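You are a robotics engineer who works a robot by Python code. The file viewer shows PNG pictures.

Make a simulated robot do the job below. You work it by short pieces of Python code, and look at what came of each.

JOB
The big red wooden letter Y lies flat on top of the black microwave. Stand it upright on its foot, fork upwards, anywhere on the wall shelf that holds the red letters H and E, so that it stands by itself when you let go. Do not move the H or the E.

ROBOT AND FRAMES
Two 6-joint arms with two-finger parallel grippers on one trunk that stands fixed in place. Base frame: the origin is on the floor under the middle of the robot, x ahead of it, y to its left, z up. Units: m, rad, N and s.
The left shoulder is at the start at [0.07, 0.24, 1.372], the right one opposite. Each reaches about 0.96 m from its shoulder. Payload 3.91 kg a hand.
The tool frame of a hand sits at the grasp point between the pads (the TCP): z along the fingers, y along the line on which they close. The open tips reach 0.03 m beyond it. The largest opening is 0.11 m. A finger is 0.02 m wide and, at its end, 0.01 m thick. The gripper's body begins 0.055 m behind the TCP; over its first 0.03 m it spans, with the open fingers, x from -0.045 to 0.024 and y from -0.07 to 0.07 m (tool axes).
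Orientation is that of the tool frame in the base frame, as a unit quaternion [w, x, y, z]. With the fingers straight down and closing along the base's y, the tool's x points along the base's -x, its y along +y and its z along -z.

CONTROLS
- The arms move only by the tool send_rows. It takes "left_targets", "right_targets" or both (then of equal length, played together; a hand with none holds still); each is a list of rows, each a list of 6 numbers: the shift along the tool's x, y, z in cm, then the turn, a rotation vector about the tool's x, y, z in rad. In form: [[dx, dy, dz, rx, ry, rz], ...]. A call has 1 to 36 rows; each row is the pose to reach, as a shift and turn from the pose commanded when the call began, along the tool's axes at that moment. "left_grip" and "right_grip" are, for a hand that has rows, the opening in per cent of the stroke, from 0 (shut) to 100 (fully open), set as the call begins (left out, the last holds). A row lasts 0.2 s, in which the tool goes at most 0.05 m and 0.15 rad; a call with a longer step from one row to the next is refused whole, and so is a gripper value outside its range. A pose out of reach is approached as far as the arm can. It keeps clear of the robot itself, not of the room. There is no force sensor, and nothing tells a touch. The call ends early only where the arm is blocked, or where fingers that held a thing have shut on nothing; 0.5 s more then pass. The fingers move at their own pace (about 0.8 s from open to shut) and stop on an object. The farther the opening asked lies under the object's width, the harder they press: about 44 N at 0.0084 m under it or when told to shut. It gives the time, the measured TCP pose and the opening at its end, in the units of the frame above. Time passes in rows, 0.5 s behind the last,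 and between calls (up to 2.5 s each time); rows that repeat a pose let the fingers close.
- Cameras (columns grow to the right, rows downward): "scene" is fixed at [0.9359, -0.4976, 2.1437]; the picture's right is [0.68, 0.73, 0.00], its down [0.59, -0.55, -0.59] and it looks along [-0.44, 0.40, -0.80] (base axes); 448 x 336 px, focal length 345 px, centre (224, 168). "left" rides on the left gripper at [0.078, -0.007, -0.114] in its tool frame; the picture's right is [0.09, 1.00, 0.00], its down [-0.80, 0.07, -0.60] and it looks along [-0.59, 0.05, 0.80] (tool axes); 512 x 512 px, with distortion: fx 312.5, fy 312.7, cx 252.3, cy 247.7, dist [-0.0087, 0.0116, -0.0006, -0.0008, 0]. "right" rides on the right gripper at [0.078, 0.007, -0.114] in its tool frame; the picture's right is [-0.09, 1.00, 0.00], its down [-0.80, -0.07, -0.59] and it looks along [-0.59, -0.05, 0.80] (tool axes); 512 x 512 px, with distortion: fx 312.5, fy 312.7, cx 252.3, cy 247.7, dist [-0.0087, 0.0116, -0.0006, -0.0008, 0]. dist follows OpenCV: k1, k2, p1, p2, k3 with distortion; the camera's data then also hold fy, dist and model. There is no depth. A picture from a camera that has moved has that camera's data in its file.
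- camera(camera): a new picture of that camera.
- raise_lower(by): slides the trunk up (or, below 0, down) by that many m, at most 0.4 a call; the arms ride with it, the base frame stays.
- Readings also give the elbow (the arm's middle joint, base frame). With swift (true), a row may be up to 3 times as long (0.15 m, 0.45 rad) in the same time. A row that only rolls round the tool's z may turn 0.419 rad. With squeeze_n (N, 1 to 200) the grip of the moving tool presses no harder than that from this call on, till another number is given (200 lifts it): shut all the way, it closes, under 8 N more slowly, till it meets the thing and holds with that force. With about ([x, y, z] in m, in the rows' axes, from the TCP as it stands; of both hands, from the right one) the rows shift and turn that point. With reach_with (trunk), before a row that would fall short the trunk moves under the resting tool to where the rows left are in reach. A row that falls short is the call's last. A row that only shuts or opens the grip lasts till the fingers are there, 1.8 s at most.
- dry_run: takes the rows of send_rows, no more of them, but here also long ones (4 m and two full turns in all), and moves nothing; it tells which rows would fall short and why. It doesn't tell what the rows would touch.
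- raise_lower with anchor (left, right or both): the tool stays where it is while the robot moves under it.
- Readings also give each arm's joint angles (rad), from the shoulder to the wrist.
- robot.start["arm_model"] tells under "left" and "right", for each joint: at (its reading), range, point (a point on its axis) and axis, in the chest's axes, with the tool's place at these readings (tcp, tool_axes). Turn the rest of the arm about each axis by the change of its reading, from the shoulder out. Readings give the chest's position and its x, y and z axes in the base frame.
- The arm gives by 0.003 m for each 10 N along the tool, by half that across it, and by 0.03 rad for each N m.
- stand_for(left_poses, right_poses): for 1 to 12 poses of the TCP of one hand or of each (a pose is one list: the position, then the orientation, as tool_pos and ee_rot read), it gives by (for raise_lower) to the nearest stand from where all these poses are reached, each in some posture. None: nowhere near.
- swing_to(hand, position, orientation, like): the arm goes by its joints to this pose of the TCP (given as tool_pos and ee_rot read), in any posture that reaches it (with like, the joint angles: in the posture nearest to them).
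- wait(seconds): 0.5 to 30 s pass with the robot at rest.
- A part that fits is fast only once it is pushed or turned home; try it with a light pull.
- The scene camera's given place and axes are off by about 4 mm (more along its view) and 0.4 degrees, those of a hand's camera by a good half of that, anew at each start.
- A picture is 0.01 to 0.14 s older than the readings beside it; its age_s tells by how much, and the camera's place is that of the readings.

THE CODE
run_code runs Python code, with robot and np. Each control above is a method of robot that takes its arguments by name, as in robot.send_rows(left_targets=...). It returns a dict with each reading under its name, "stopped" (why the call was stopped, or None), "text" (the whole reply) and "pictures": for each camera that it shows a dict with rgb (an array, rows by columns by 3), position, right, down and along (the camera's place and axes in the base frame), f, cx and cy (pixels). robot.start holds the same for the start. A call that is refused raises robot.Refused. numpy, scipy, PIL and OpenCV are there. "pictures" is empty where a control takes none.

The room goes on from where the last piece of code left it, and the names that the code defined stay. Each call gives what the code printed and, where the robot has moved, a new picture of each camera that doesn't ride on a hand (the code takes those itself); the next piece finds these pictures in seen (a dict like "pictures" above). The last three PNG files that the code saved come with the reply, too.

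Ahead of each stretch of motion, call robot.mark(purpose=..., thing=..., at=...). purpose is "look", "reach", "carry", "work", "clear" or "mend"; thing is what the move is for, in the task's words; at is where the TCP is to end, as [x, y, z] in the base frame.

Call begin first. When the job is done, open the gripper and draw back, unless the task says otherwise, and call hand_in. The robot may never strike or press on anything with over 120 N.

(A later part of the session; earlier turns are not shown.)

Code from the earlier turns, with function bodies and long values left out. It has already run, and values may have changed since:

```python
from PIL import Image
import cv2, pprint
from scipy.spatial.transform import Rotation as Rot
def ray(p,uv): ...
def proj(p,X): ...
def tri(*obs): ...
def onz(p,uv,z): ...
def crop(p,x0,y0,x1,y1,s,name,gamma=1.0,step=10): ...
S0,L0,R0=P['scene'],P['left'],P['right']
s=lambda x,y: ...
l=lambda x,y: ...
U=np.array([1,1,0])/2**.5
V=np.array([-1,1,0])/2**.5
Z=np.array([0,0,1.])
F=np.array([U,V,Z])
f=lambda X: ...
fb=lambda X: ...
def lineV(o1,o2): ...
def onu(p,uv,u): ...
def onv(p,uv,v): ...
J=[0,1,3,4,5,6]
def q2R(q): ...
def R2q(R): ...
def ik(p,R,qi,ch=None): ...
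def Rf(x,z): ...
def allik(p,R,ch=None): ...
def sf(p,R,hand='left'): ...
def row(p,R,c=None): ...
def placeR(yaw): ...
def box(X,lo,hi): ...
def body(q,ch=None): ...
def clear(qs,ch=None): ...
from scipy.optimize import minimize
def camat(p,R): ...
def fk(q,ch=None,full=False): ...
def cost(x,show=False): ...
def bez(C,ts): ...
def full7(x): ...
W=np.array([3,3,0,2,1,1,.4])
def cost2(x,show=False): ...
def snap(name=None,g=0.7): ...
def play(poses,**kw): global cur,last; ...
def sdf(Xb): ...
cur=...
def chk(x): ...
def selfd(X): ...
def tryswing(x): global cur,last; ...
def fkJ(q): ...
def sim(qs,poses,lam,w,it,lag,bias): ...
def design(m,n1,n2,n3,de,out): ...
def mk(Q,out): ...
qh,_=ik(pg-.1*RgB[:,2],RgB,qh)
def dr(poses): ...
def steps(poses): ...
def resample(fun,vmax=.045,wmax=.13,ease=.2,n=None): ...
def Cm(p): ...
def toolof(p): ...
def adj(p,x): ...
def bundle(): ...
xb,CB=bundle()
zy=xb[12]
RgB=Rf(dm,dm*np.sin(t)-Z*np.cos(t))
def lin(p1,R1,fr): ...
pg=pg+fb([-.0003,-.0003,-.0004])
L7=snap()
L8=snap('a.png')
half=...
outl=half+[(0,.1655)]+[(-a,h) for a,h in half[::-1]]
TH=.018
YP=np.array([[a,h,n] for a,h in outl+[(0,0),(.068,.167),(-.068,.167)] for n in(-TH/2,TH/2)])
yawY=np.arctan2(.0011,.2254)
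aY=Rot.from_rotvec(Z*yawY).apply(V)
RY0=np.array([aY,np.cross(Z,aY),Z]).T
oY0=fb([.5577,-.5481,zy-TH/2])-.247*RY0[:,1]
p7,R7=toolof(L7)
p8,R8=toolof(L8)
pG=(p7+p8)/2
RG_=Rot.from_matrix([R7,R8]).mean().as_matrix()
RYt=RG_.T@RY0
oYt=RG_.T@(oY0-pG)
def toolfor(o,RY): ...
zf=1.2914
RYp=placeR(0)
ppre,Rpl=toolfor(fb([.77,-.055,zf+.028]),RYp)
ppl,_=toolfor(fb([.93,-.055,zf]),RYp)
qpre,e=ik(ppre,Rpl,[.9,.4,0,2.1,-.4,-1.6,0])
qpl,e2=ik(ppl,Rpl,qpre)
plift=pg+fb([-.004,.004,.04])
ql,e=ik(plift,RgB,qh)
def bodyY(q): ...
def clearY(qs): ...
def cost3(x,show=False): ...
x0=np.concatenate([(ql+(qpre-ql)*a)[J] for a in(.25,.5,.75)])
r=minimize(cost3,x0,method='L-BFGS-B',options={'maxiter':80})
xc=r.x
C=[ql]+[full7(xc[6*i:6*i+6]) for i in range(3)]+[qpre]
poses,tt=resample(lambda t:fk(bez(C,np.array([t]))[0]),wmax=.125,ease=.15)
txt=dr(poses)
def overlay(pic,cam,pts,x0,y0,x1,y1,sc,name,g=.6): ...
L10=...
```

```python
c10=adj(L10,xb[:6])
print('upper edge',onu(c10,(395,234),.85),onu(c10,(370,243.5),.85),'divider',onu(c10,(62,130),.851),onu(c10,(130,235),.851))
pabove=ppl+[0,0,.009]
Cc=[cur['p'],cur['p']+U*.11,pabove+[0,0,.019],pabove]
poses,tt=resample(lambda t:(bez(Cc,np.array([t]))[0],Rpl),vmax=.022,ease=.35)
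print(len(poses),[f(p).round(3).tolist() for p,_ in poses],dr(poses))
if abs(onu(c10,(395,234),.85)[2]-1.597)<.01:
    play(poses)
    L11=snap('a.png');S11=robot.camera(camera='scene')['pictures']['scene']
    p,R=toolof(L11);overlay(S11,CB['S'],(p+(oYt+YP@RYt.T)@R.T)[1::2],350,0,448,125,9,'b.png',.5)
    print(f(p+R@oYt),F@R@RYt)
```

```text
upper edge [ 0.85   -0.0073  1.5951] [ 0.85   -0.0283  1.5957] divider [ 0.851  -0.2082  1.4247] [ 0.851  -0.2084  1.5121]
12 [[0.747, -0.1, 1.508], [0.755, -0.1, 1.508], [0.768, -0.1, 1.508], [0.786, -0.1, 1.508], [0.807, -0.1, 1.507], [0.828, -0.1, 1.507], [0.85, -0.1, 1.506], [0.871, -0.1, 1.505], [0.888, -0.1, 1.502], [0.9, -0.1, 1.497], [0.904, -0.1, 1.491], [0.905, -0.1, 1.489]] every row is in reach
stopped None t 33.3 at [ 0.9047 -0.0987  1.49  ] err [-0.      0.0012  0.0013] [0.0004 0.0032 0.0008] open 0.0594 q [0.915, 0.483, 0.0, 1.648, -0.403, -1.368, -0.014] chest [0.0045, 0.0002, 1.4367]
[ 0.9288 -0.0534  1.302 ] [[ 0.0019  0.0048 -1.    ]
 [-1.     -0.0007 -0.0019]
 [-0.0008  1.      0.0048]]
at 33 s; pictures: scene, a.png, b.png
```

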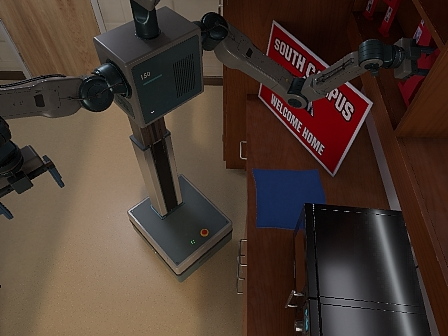

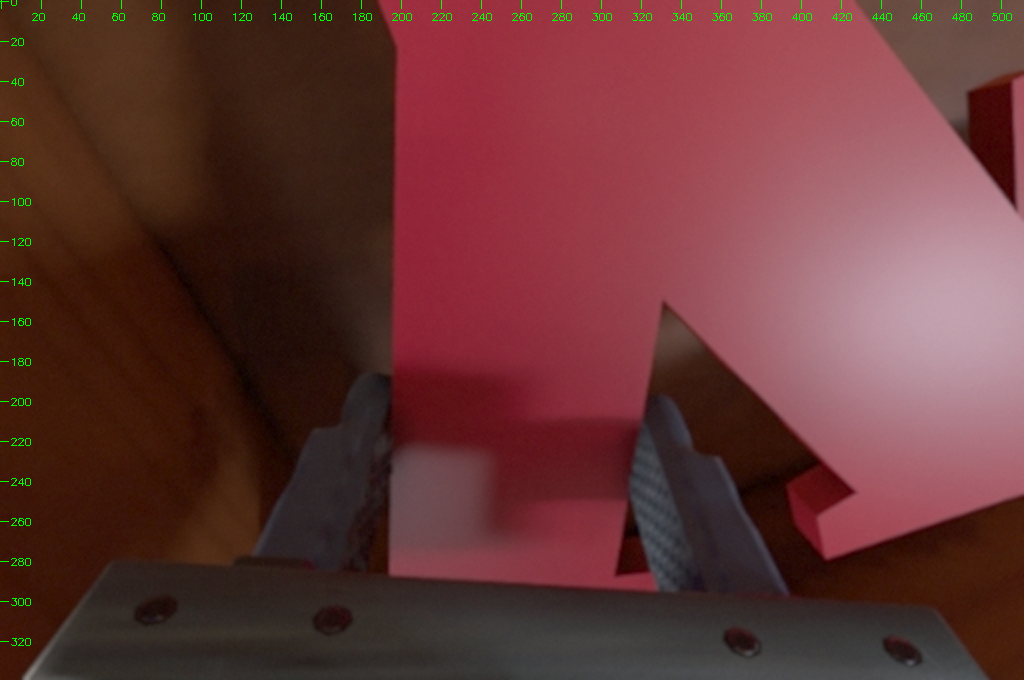

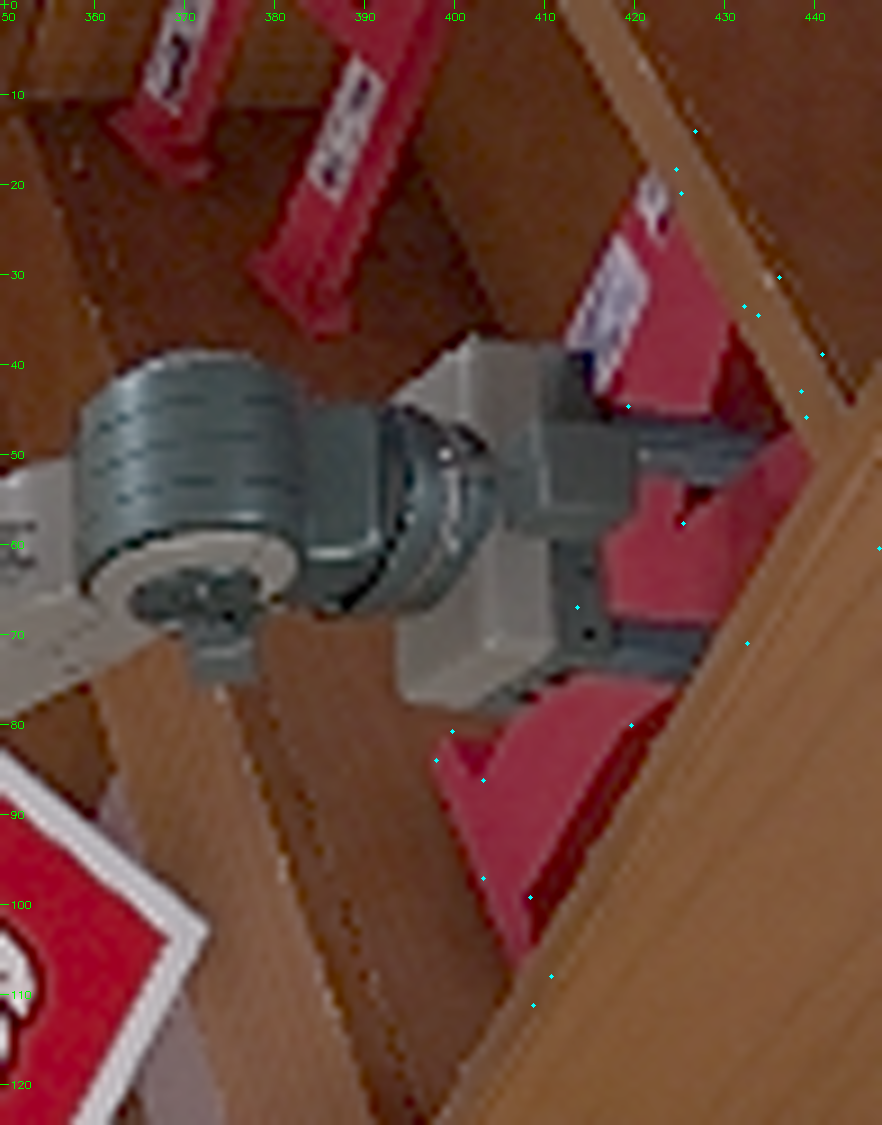

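```python
def track(a,b,uv,h=14):
    A=cv2.GaussianBlur(a['rgb'].astype(np.float32),(0,0),1);B=cv2.GaussianBlur(b['rgb'].astype(np.float32),(0,0),1)
    A=np.pad(A,((60,60),(60,60),(0,0)),'edge');B=np.pad(B,((60,60),(60,60),(0,0)),'edge');u,v=uv[0]+60,uv[1]+60
    T=A[v-h:v+h+1,u-h:u+h+1];S=B[v-h-30:v+h+31,u-h-30:u+h+31];m=cv2.matchTemplate(S,T,cv2.TM_CCOEFF_NORMED)
    y,x=np.unravel_index(m[1:-1,1:-1].argmax(),(59,59));y+=1;x+=1
    sx=.5*(m[y,x-1]-m[y,x+1])/(m[y,x-1]-2*m[y,x]+m[y,x+1]);sy=.5*(m[y-1,x]-m[y+1,x])/(m[y-1,x]-2*m[y,x]+m[y+1,x])
    return np.array([x-30+sx,y-30+sy]).round(2),round(float(m[y,x]),3)
c11=adj(L11,xb[:6]);XE=fb(onu(c11,(483.5,44),1.0065));print(f(XE))
play(lin(pabove-[0,0,.012],Rpl,[.25,.55,.78,.92,1]))
L12=snap('a.png');S12=robot.camera(camera='scene')['pictures']['scene']
print('E moved',track(L11,L12,(484,46),10),'free would be',proj(c11,XE+[0,0,.012])-proj(c11,XE))
print('in hand',[track(L11,L12,uv) for uv in[(331,155),(410,245)]])
p,R=toolof(L12);print(f(p+R@oYt),F@R@RYt)
Xf=fb([.92,.017,1.31]);print('foot',track(S11,S12,(400,85),4),proj(CB['S'],Xf-[0,0,.012])-proj(CB['S'],Xf))
crop(S12,370,50,448,125,10,'b.png',.5)
```

```text
[1.0065 0.0659 1.466 ]
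stopped None t 34.6 at [ 0.9032 -0.0996  1.4788] err [-0.0015  0.0002  0.0021] [0.0004 0.0032 0.0008] open 0.0594 q [0.888, 0.487, 0.0, 1.66, -0.405, -1.361, 0.003] chest [0.0045, 0.0001, 1.4367]
E moved (array([ 0.84, 18.1 ]), 0.883) free would be [ 1.2805 20.8725]
in hand [(array([ 0.09, -0.19]), 0.993), (array([ 0.04, -0.05]), 0.997)]
[ 0.928  -0.0532  1.2908] [[ 0.0016  0.0044 -1.    ]
 [-1.     -0.0022 -0.0016]
 [-0.0022  1.      0.0044]]
foot (array([-1.7 ,  2.06]), 0.979) [-1.3362  2.5719]
at 35 s; pictures: scene, a.png, b.png
```

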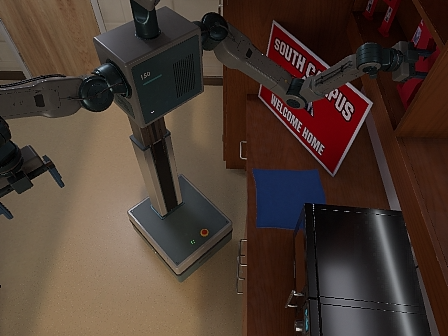

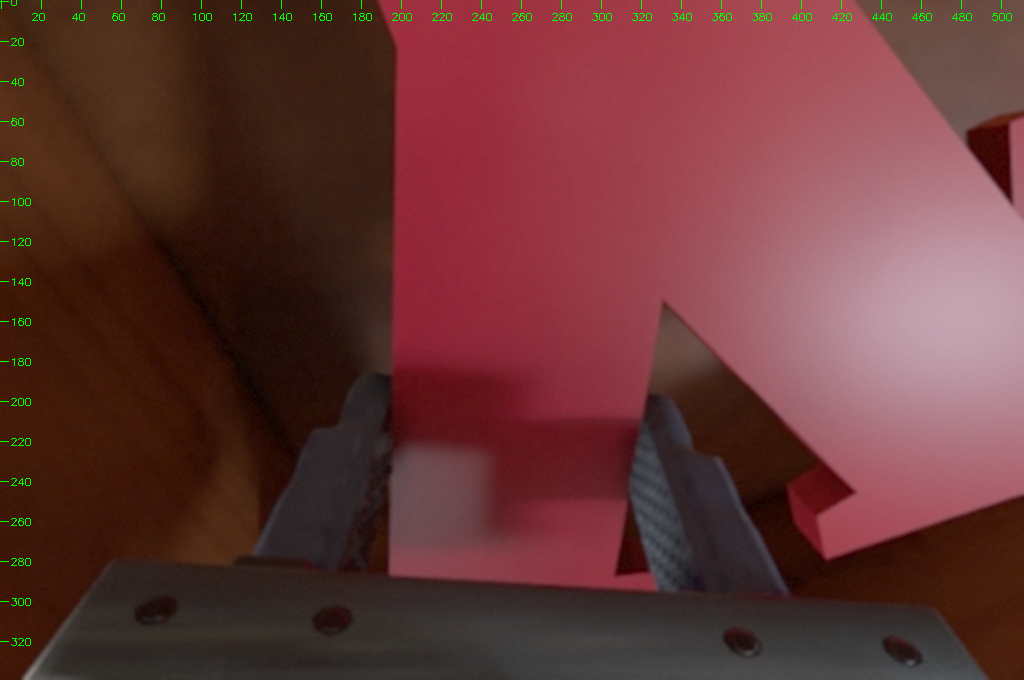

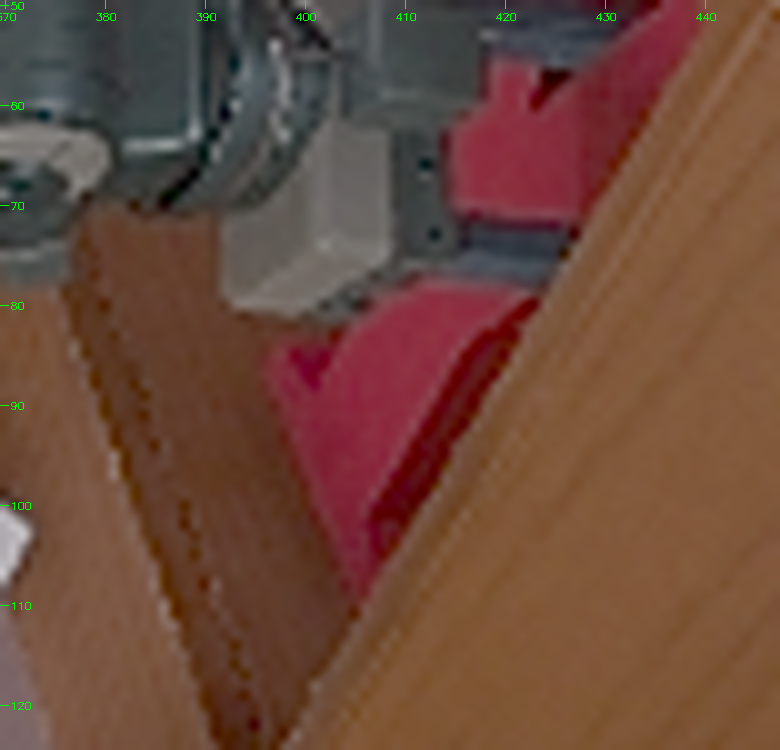

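```python
play(lin(cur['p']-[0,0,.0025],Rpl,[.6,1]))
L13=snap();S13=robot.camera(camera='scene')['pictures']['scene']
print('E moved',track(L12,L13,(500,60),8),'free would be',proj(c11,XE+[0,0,.0025])-proj(c11,XE),'before',track(L11,L12,(502,39),7))
print('in hand',[track(L12,L13,uv) for uv in[(331,155),(410,245)]])
p,R=toolof(L13);print(f(p+R@oYt),F@R@RYt)
print('foot',track(S12,S13,(398,87),4),proj(CB['S'],Xf-[0,0,.0025])-proj(CB['S'],Xf),'wrist',track(S12,S13,(368,66),8))
```

```text
stopped None t 35.2 at [ 0.9042 -0.1003  1.4753] err [-0.0005 -0.0005  0.0011] [0.0004 0.0025 0.0033] open 0.0594 q [0.883, 0.487, 0.0, 1.658, -0.408, -1.358, 0.009] chest [0.0044, 0.0001, 1.4367]
E moved (array([1.23, 3.98]), 0.996) free would be [0.2679 4.4443] before (array([-1.02, 20.49]), 0.983)
in hand [(array([-0.02,  0.  ]), 0.999), (array([0.03, 0.02]), 1.0)]
[ 0.9275 -0.0525  1.2884] [[ 0.0022  0.0049 -1.    ]
 [-1.     -0.0014 -0.0022]
 [-0.0014  1.      0.0049]]
foot (array([-0.03,  0.75]), 0.99) [-0.2801  0.539 ] wrist (array([-0.13,  0.88]), 0.988)
at 35 s; pictures: scene
```

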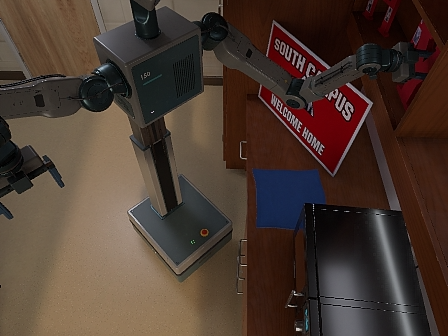

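```python
def lower(dz,La,Sa,uvE):
    play(lin(cur['p']-[0,0,dz],Rpl,[.6,1]))
    Lb=snap('a.png');Sb=robot.camera(camera='scene')['pictures']['scene']
    print('E moved',track(La,Lb,uvE,7),'free would be',proj(c11,XE+[0,0,dz])-proj(c11,XE))
    print('in hand',[track(La,Lb,uv) for uv in[(331,155),(410,245)]])
    p,R=toolof(Lb);print(f(p+R@oYt),F@R@RYt)
    print('foot',track(Sa,Sb,(398,88),4),proj(CB['S'],Xf-[0,0,dz])-proj(CB['S'],Xf),'wrist',track(Sa,Sb,(368,66),8))
    return Lb,Sb
L14,S14=lower(.003,L13,S13,(503,64))
```

```text
stopped None t 36.1 at [ 0.9023 -0.0987  1.4759] err [-0.0024  0.0012  0.0047] [-0.0009 -0.0081  0.003 ] open 0.0594 q [0.876, 0.487, 0.0, 1.658, -0.412, -1.347, 0.017] chest [0.0029, -0.0021, 1.4379]
E moved (array([-2.75,  0.46]), 0.994) free would be [0.3214 5.3269]
in hand [(array([ 0.13, -0.14]), 0.996), (array([ 0.03, -0.02]), 1.0)]
[ 0.9285 -0.0545  1.2878] [[-0.0001 -0.0048 -1.    ]
 [-1.      0.      0.0001]
 [ 0.      1.     -0.0048]]
foot (array([-0.17,  0.19]), 0.996) [-0.336   0.6467] wrist (array([-1.04,  0.51]), 0.953)
at 36 s; pictures: scene, a.png
```

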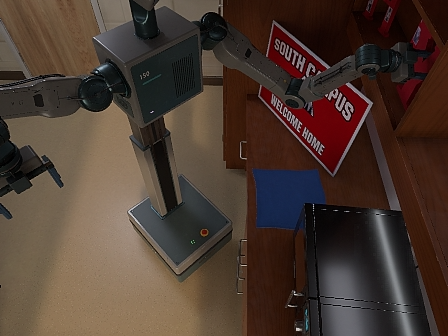

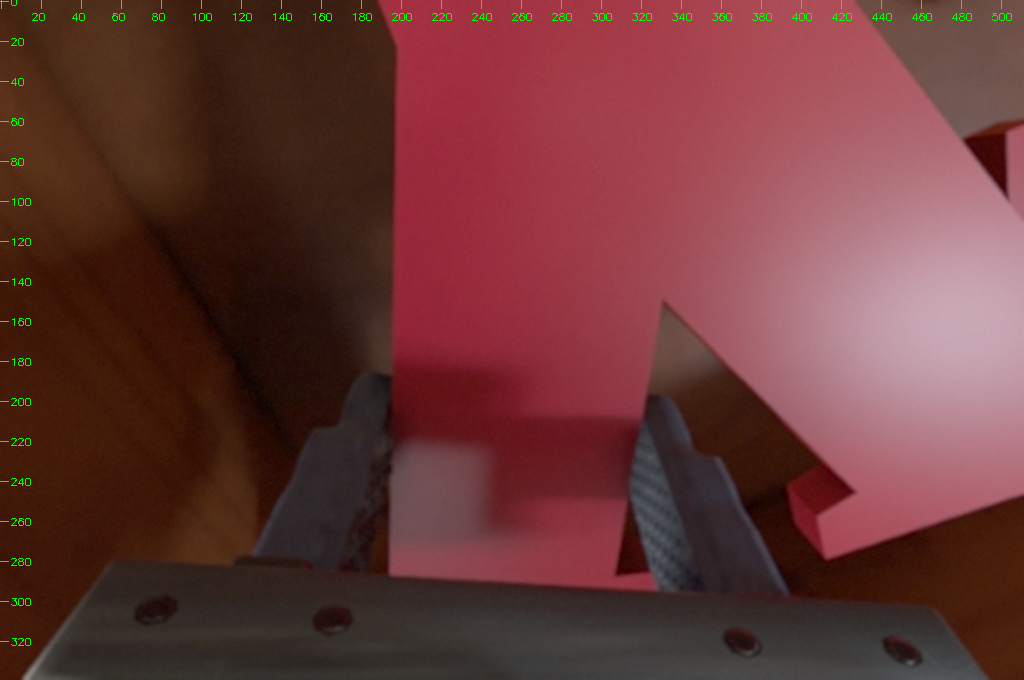

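```python
pback=cur['p']+fb([-.19,-.005,.012])
robot.mark(purpose='clear',thing='red wooden letter Y',at=[float(x) for x in pback])
play(lin(cur['p']+[0,0,.002],Rpl,[.8,1,1]),left_grip=73)
L15=snap('a.png')
print([track(L14,L15,uv) for uv in[(331,155),(415,250),(198,24)]])
```

```text
stopped None t 37.6 at [ 0.9035 -0.1001  1.4743] err [-0.0012 -0.0002  0.0011] [0.0008 0.0011 0.001 ] open 0.0803 q [0.88, 0.487, 0.0, 1.658, -0.408, -1.354, 0.012] chest [0.0037, -0.0006, 1.4361]
[(array([2.12, 1.29]), 0.995), (array([2.5 , 1.53]), 0.994), (array([2.25, 1.19]), 0.998)]
at 38 s; pictures: scene, a.png
```

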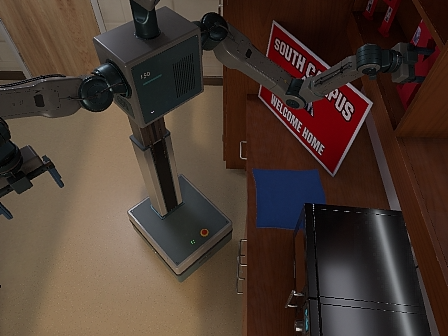

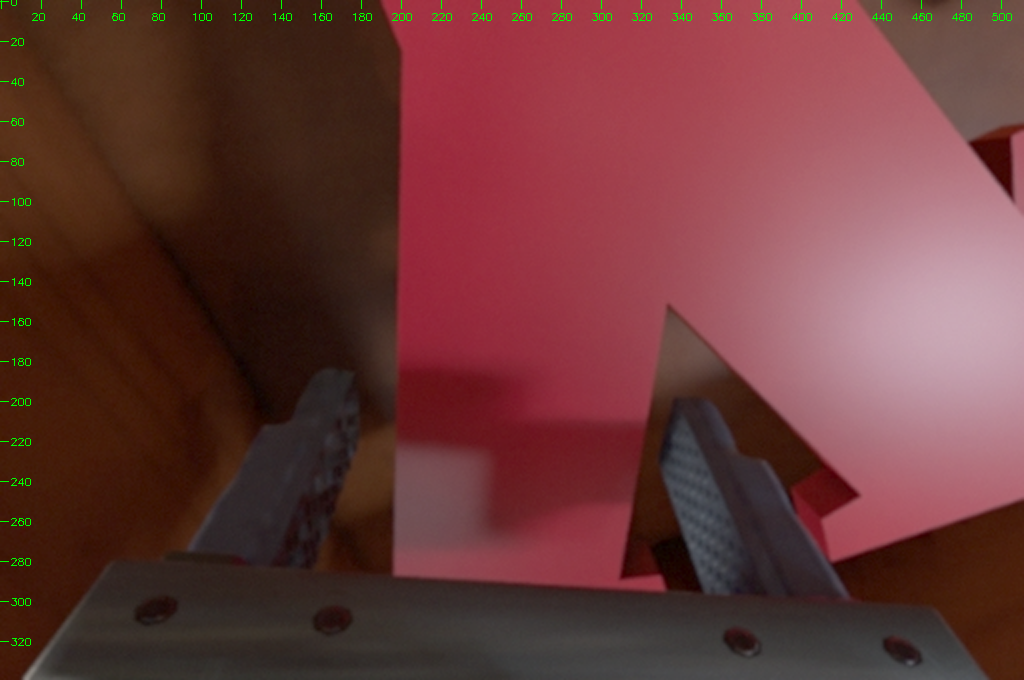

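```python
pback=cur['p']-.20*Rpl[:,2]
poses=lin(pback,Rpl,[.03,.1,.22,.4,.6,.8,.94,1])
qs=[ik(p,R,qpl)[0] for p,R in poses];cl=clear(qs);txt=dr(poses);print(cl,txt)
if txt.startswith('every') and cl['sign']>.05:
    robot.mark(purpose='clear',thing='red wooden letter Y',at=[float(x) for x in pback])
    play(poses)
    L16=snap();S16=robot.camera(camera='scene')['pictures']['scene']
    Image.fromarray(L16['rgb']).rotate(157,Image.BICUBIC).resize((900,900)).save('a.png')
    crop(S16,340,0,448,140,7,'b.png',.55)
    print({n:track(S0,S16,uv,h) for n,uv,h in[('H',(385,24),8),('H2',(368,10),6),('E',(410,49),3),('E2',(416,36),3),('sign',(333,165),9),('cloth',(256,173),6),('mw',(296,298),8)]})
    p,R=toolof(L14);c16=adj(L16,xb[:6]);print([proj(c16,p+R@(oYt+RYt@np.array(a))).round(1) for a in([0,.1655,.009],[.113,.247,.009],[-.113,.247,.009])])
    crop(L16,0,0,512,340,2,'c.png',.7,20)
```

```text
{'counter': 0.351, 'ward': 0.402, 'sign': 0.12, 'mw': 0.256, 'rail': 0.111, 'div': 0.015, 'upper': 0.038, 'E': 0.098} every row is in reach
stopped None t 39.8 at [ 0.7072 -0.1165  1.5052] err [-0.0004 -0.0012  0.0016] [0.0008 0.0011 0.001 ] open 0.0803 q [0.841, 0.164, 0.0, 2.162, -0.712, -1.696, -0.314] chest [0.0035, -0.0011, 1.4361]
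{'H': (array([ 0.01, -0.01]), 0.999), 'H2': (array([-0.01,  0.03]), 0.999), 'E': (array([0.05, 0.09]), 0.999), 'E2': (array([-0.39, -0.41]), 0.961), 'sign': (array([ 0.01, -0.01]), 1.0), 'cloth': (array([ 0.01, -0.06]), 1.0), 'mw': (array([ 0.12, -0.13]), 0.983)}
[array([288.6,  77.5]), array([218.2, 198.3]), array([422.3, 113.6])]
at 40 s; pictures: scene, a.png, b.png, c.png
```

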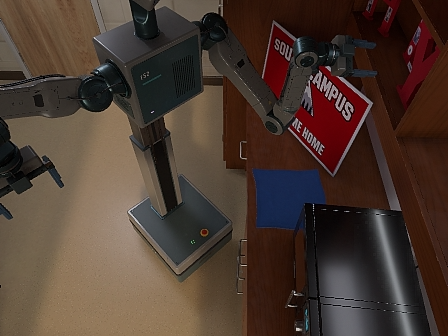

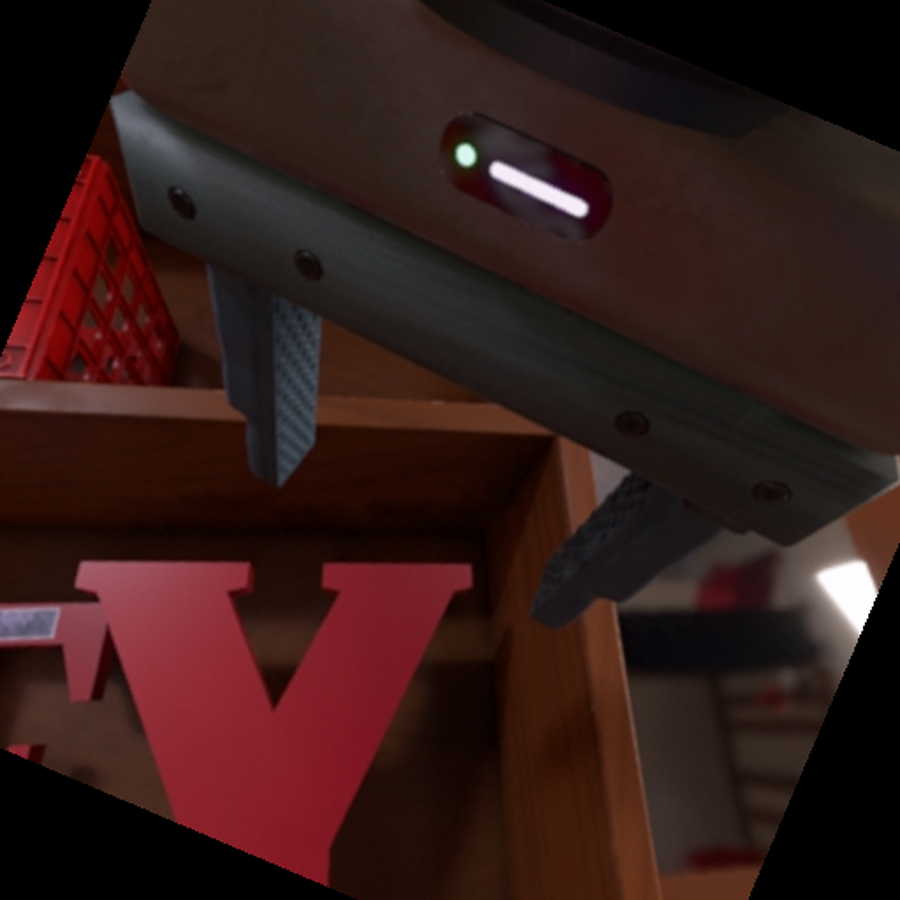

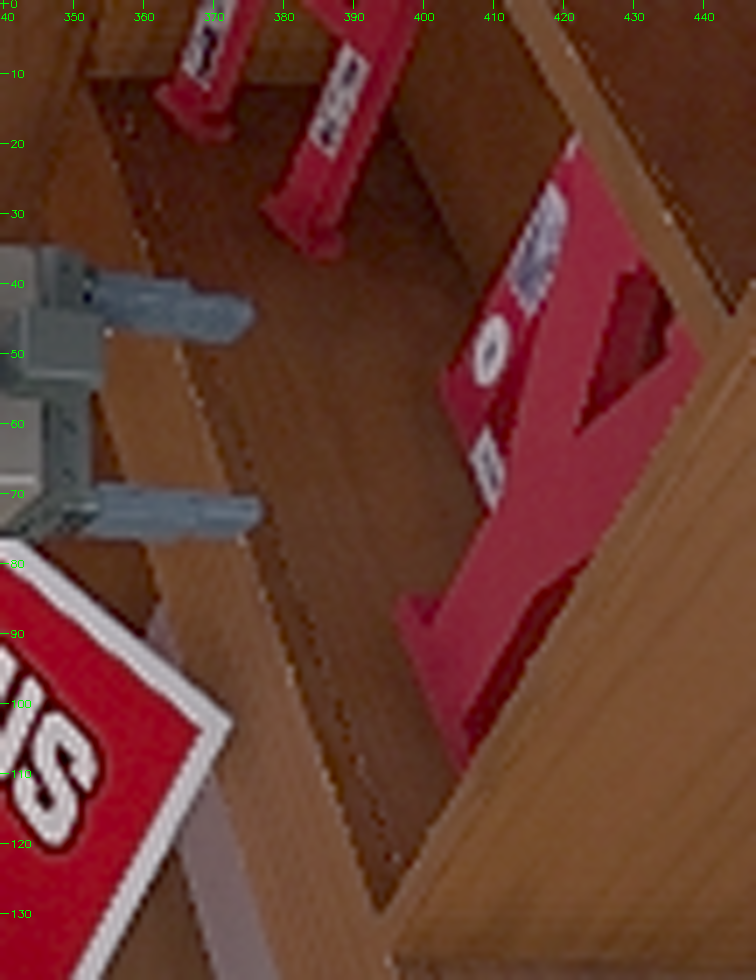

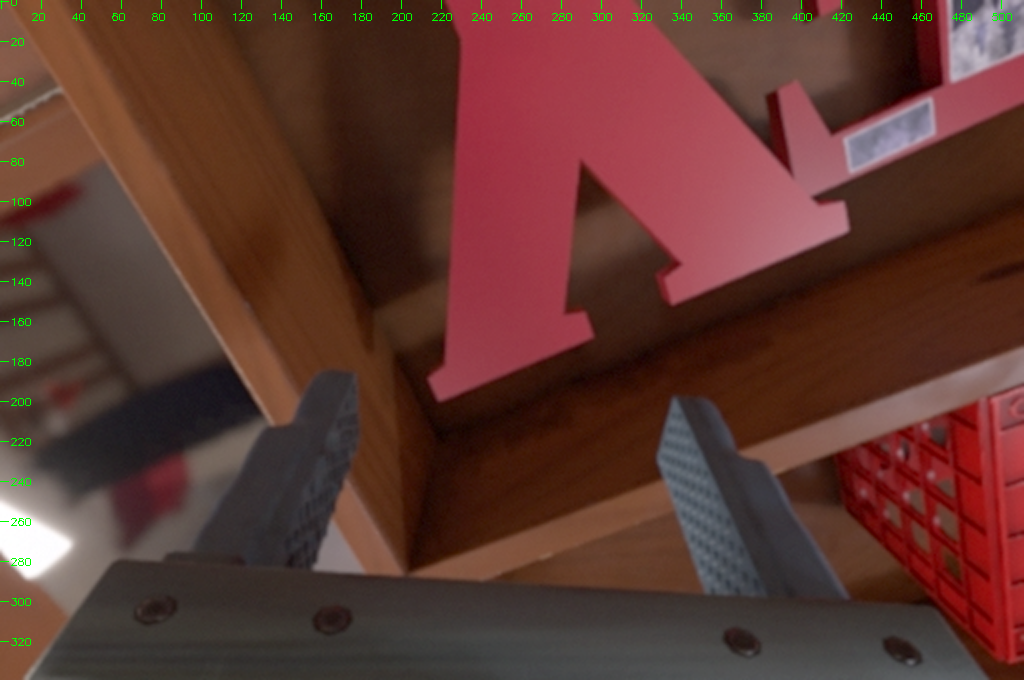

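Request:
hand_in()

```text
Handed in.
```

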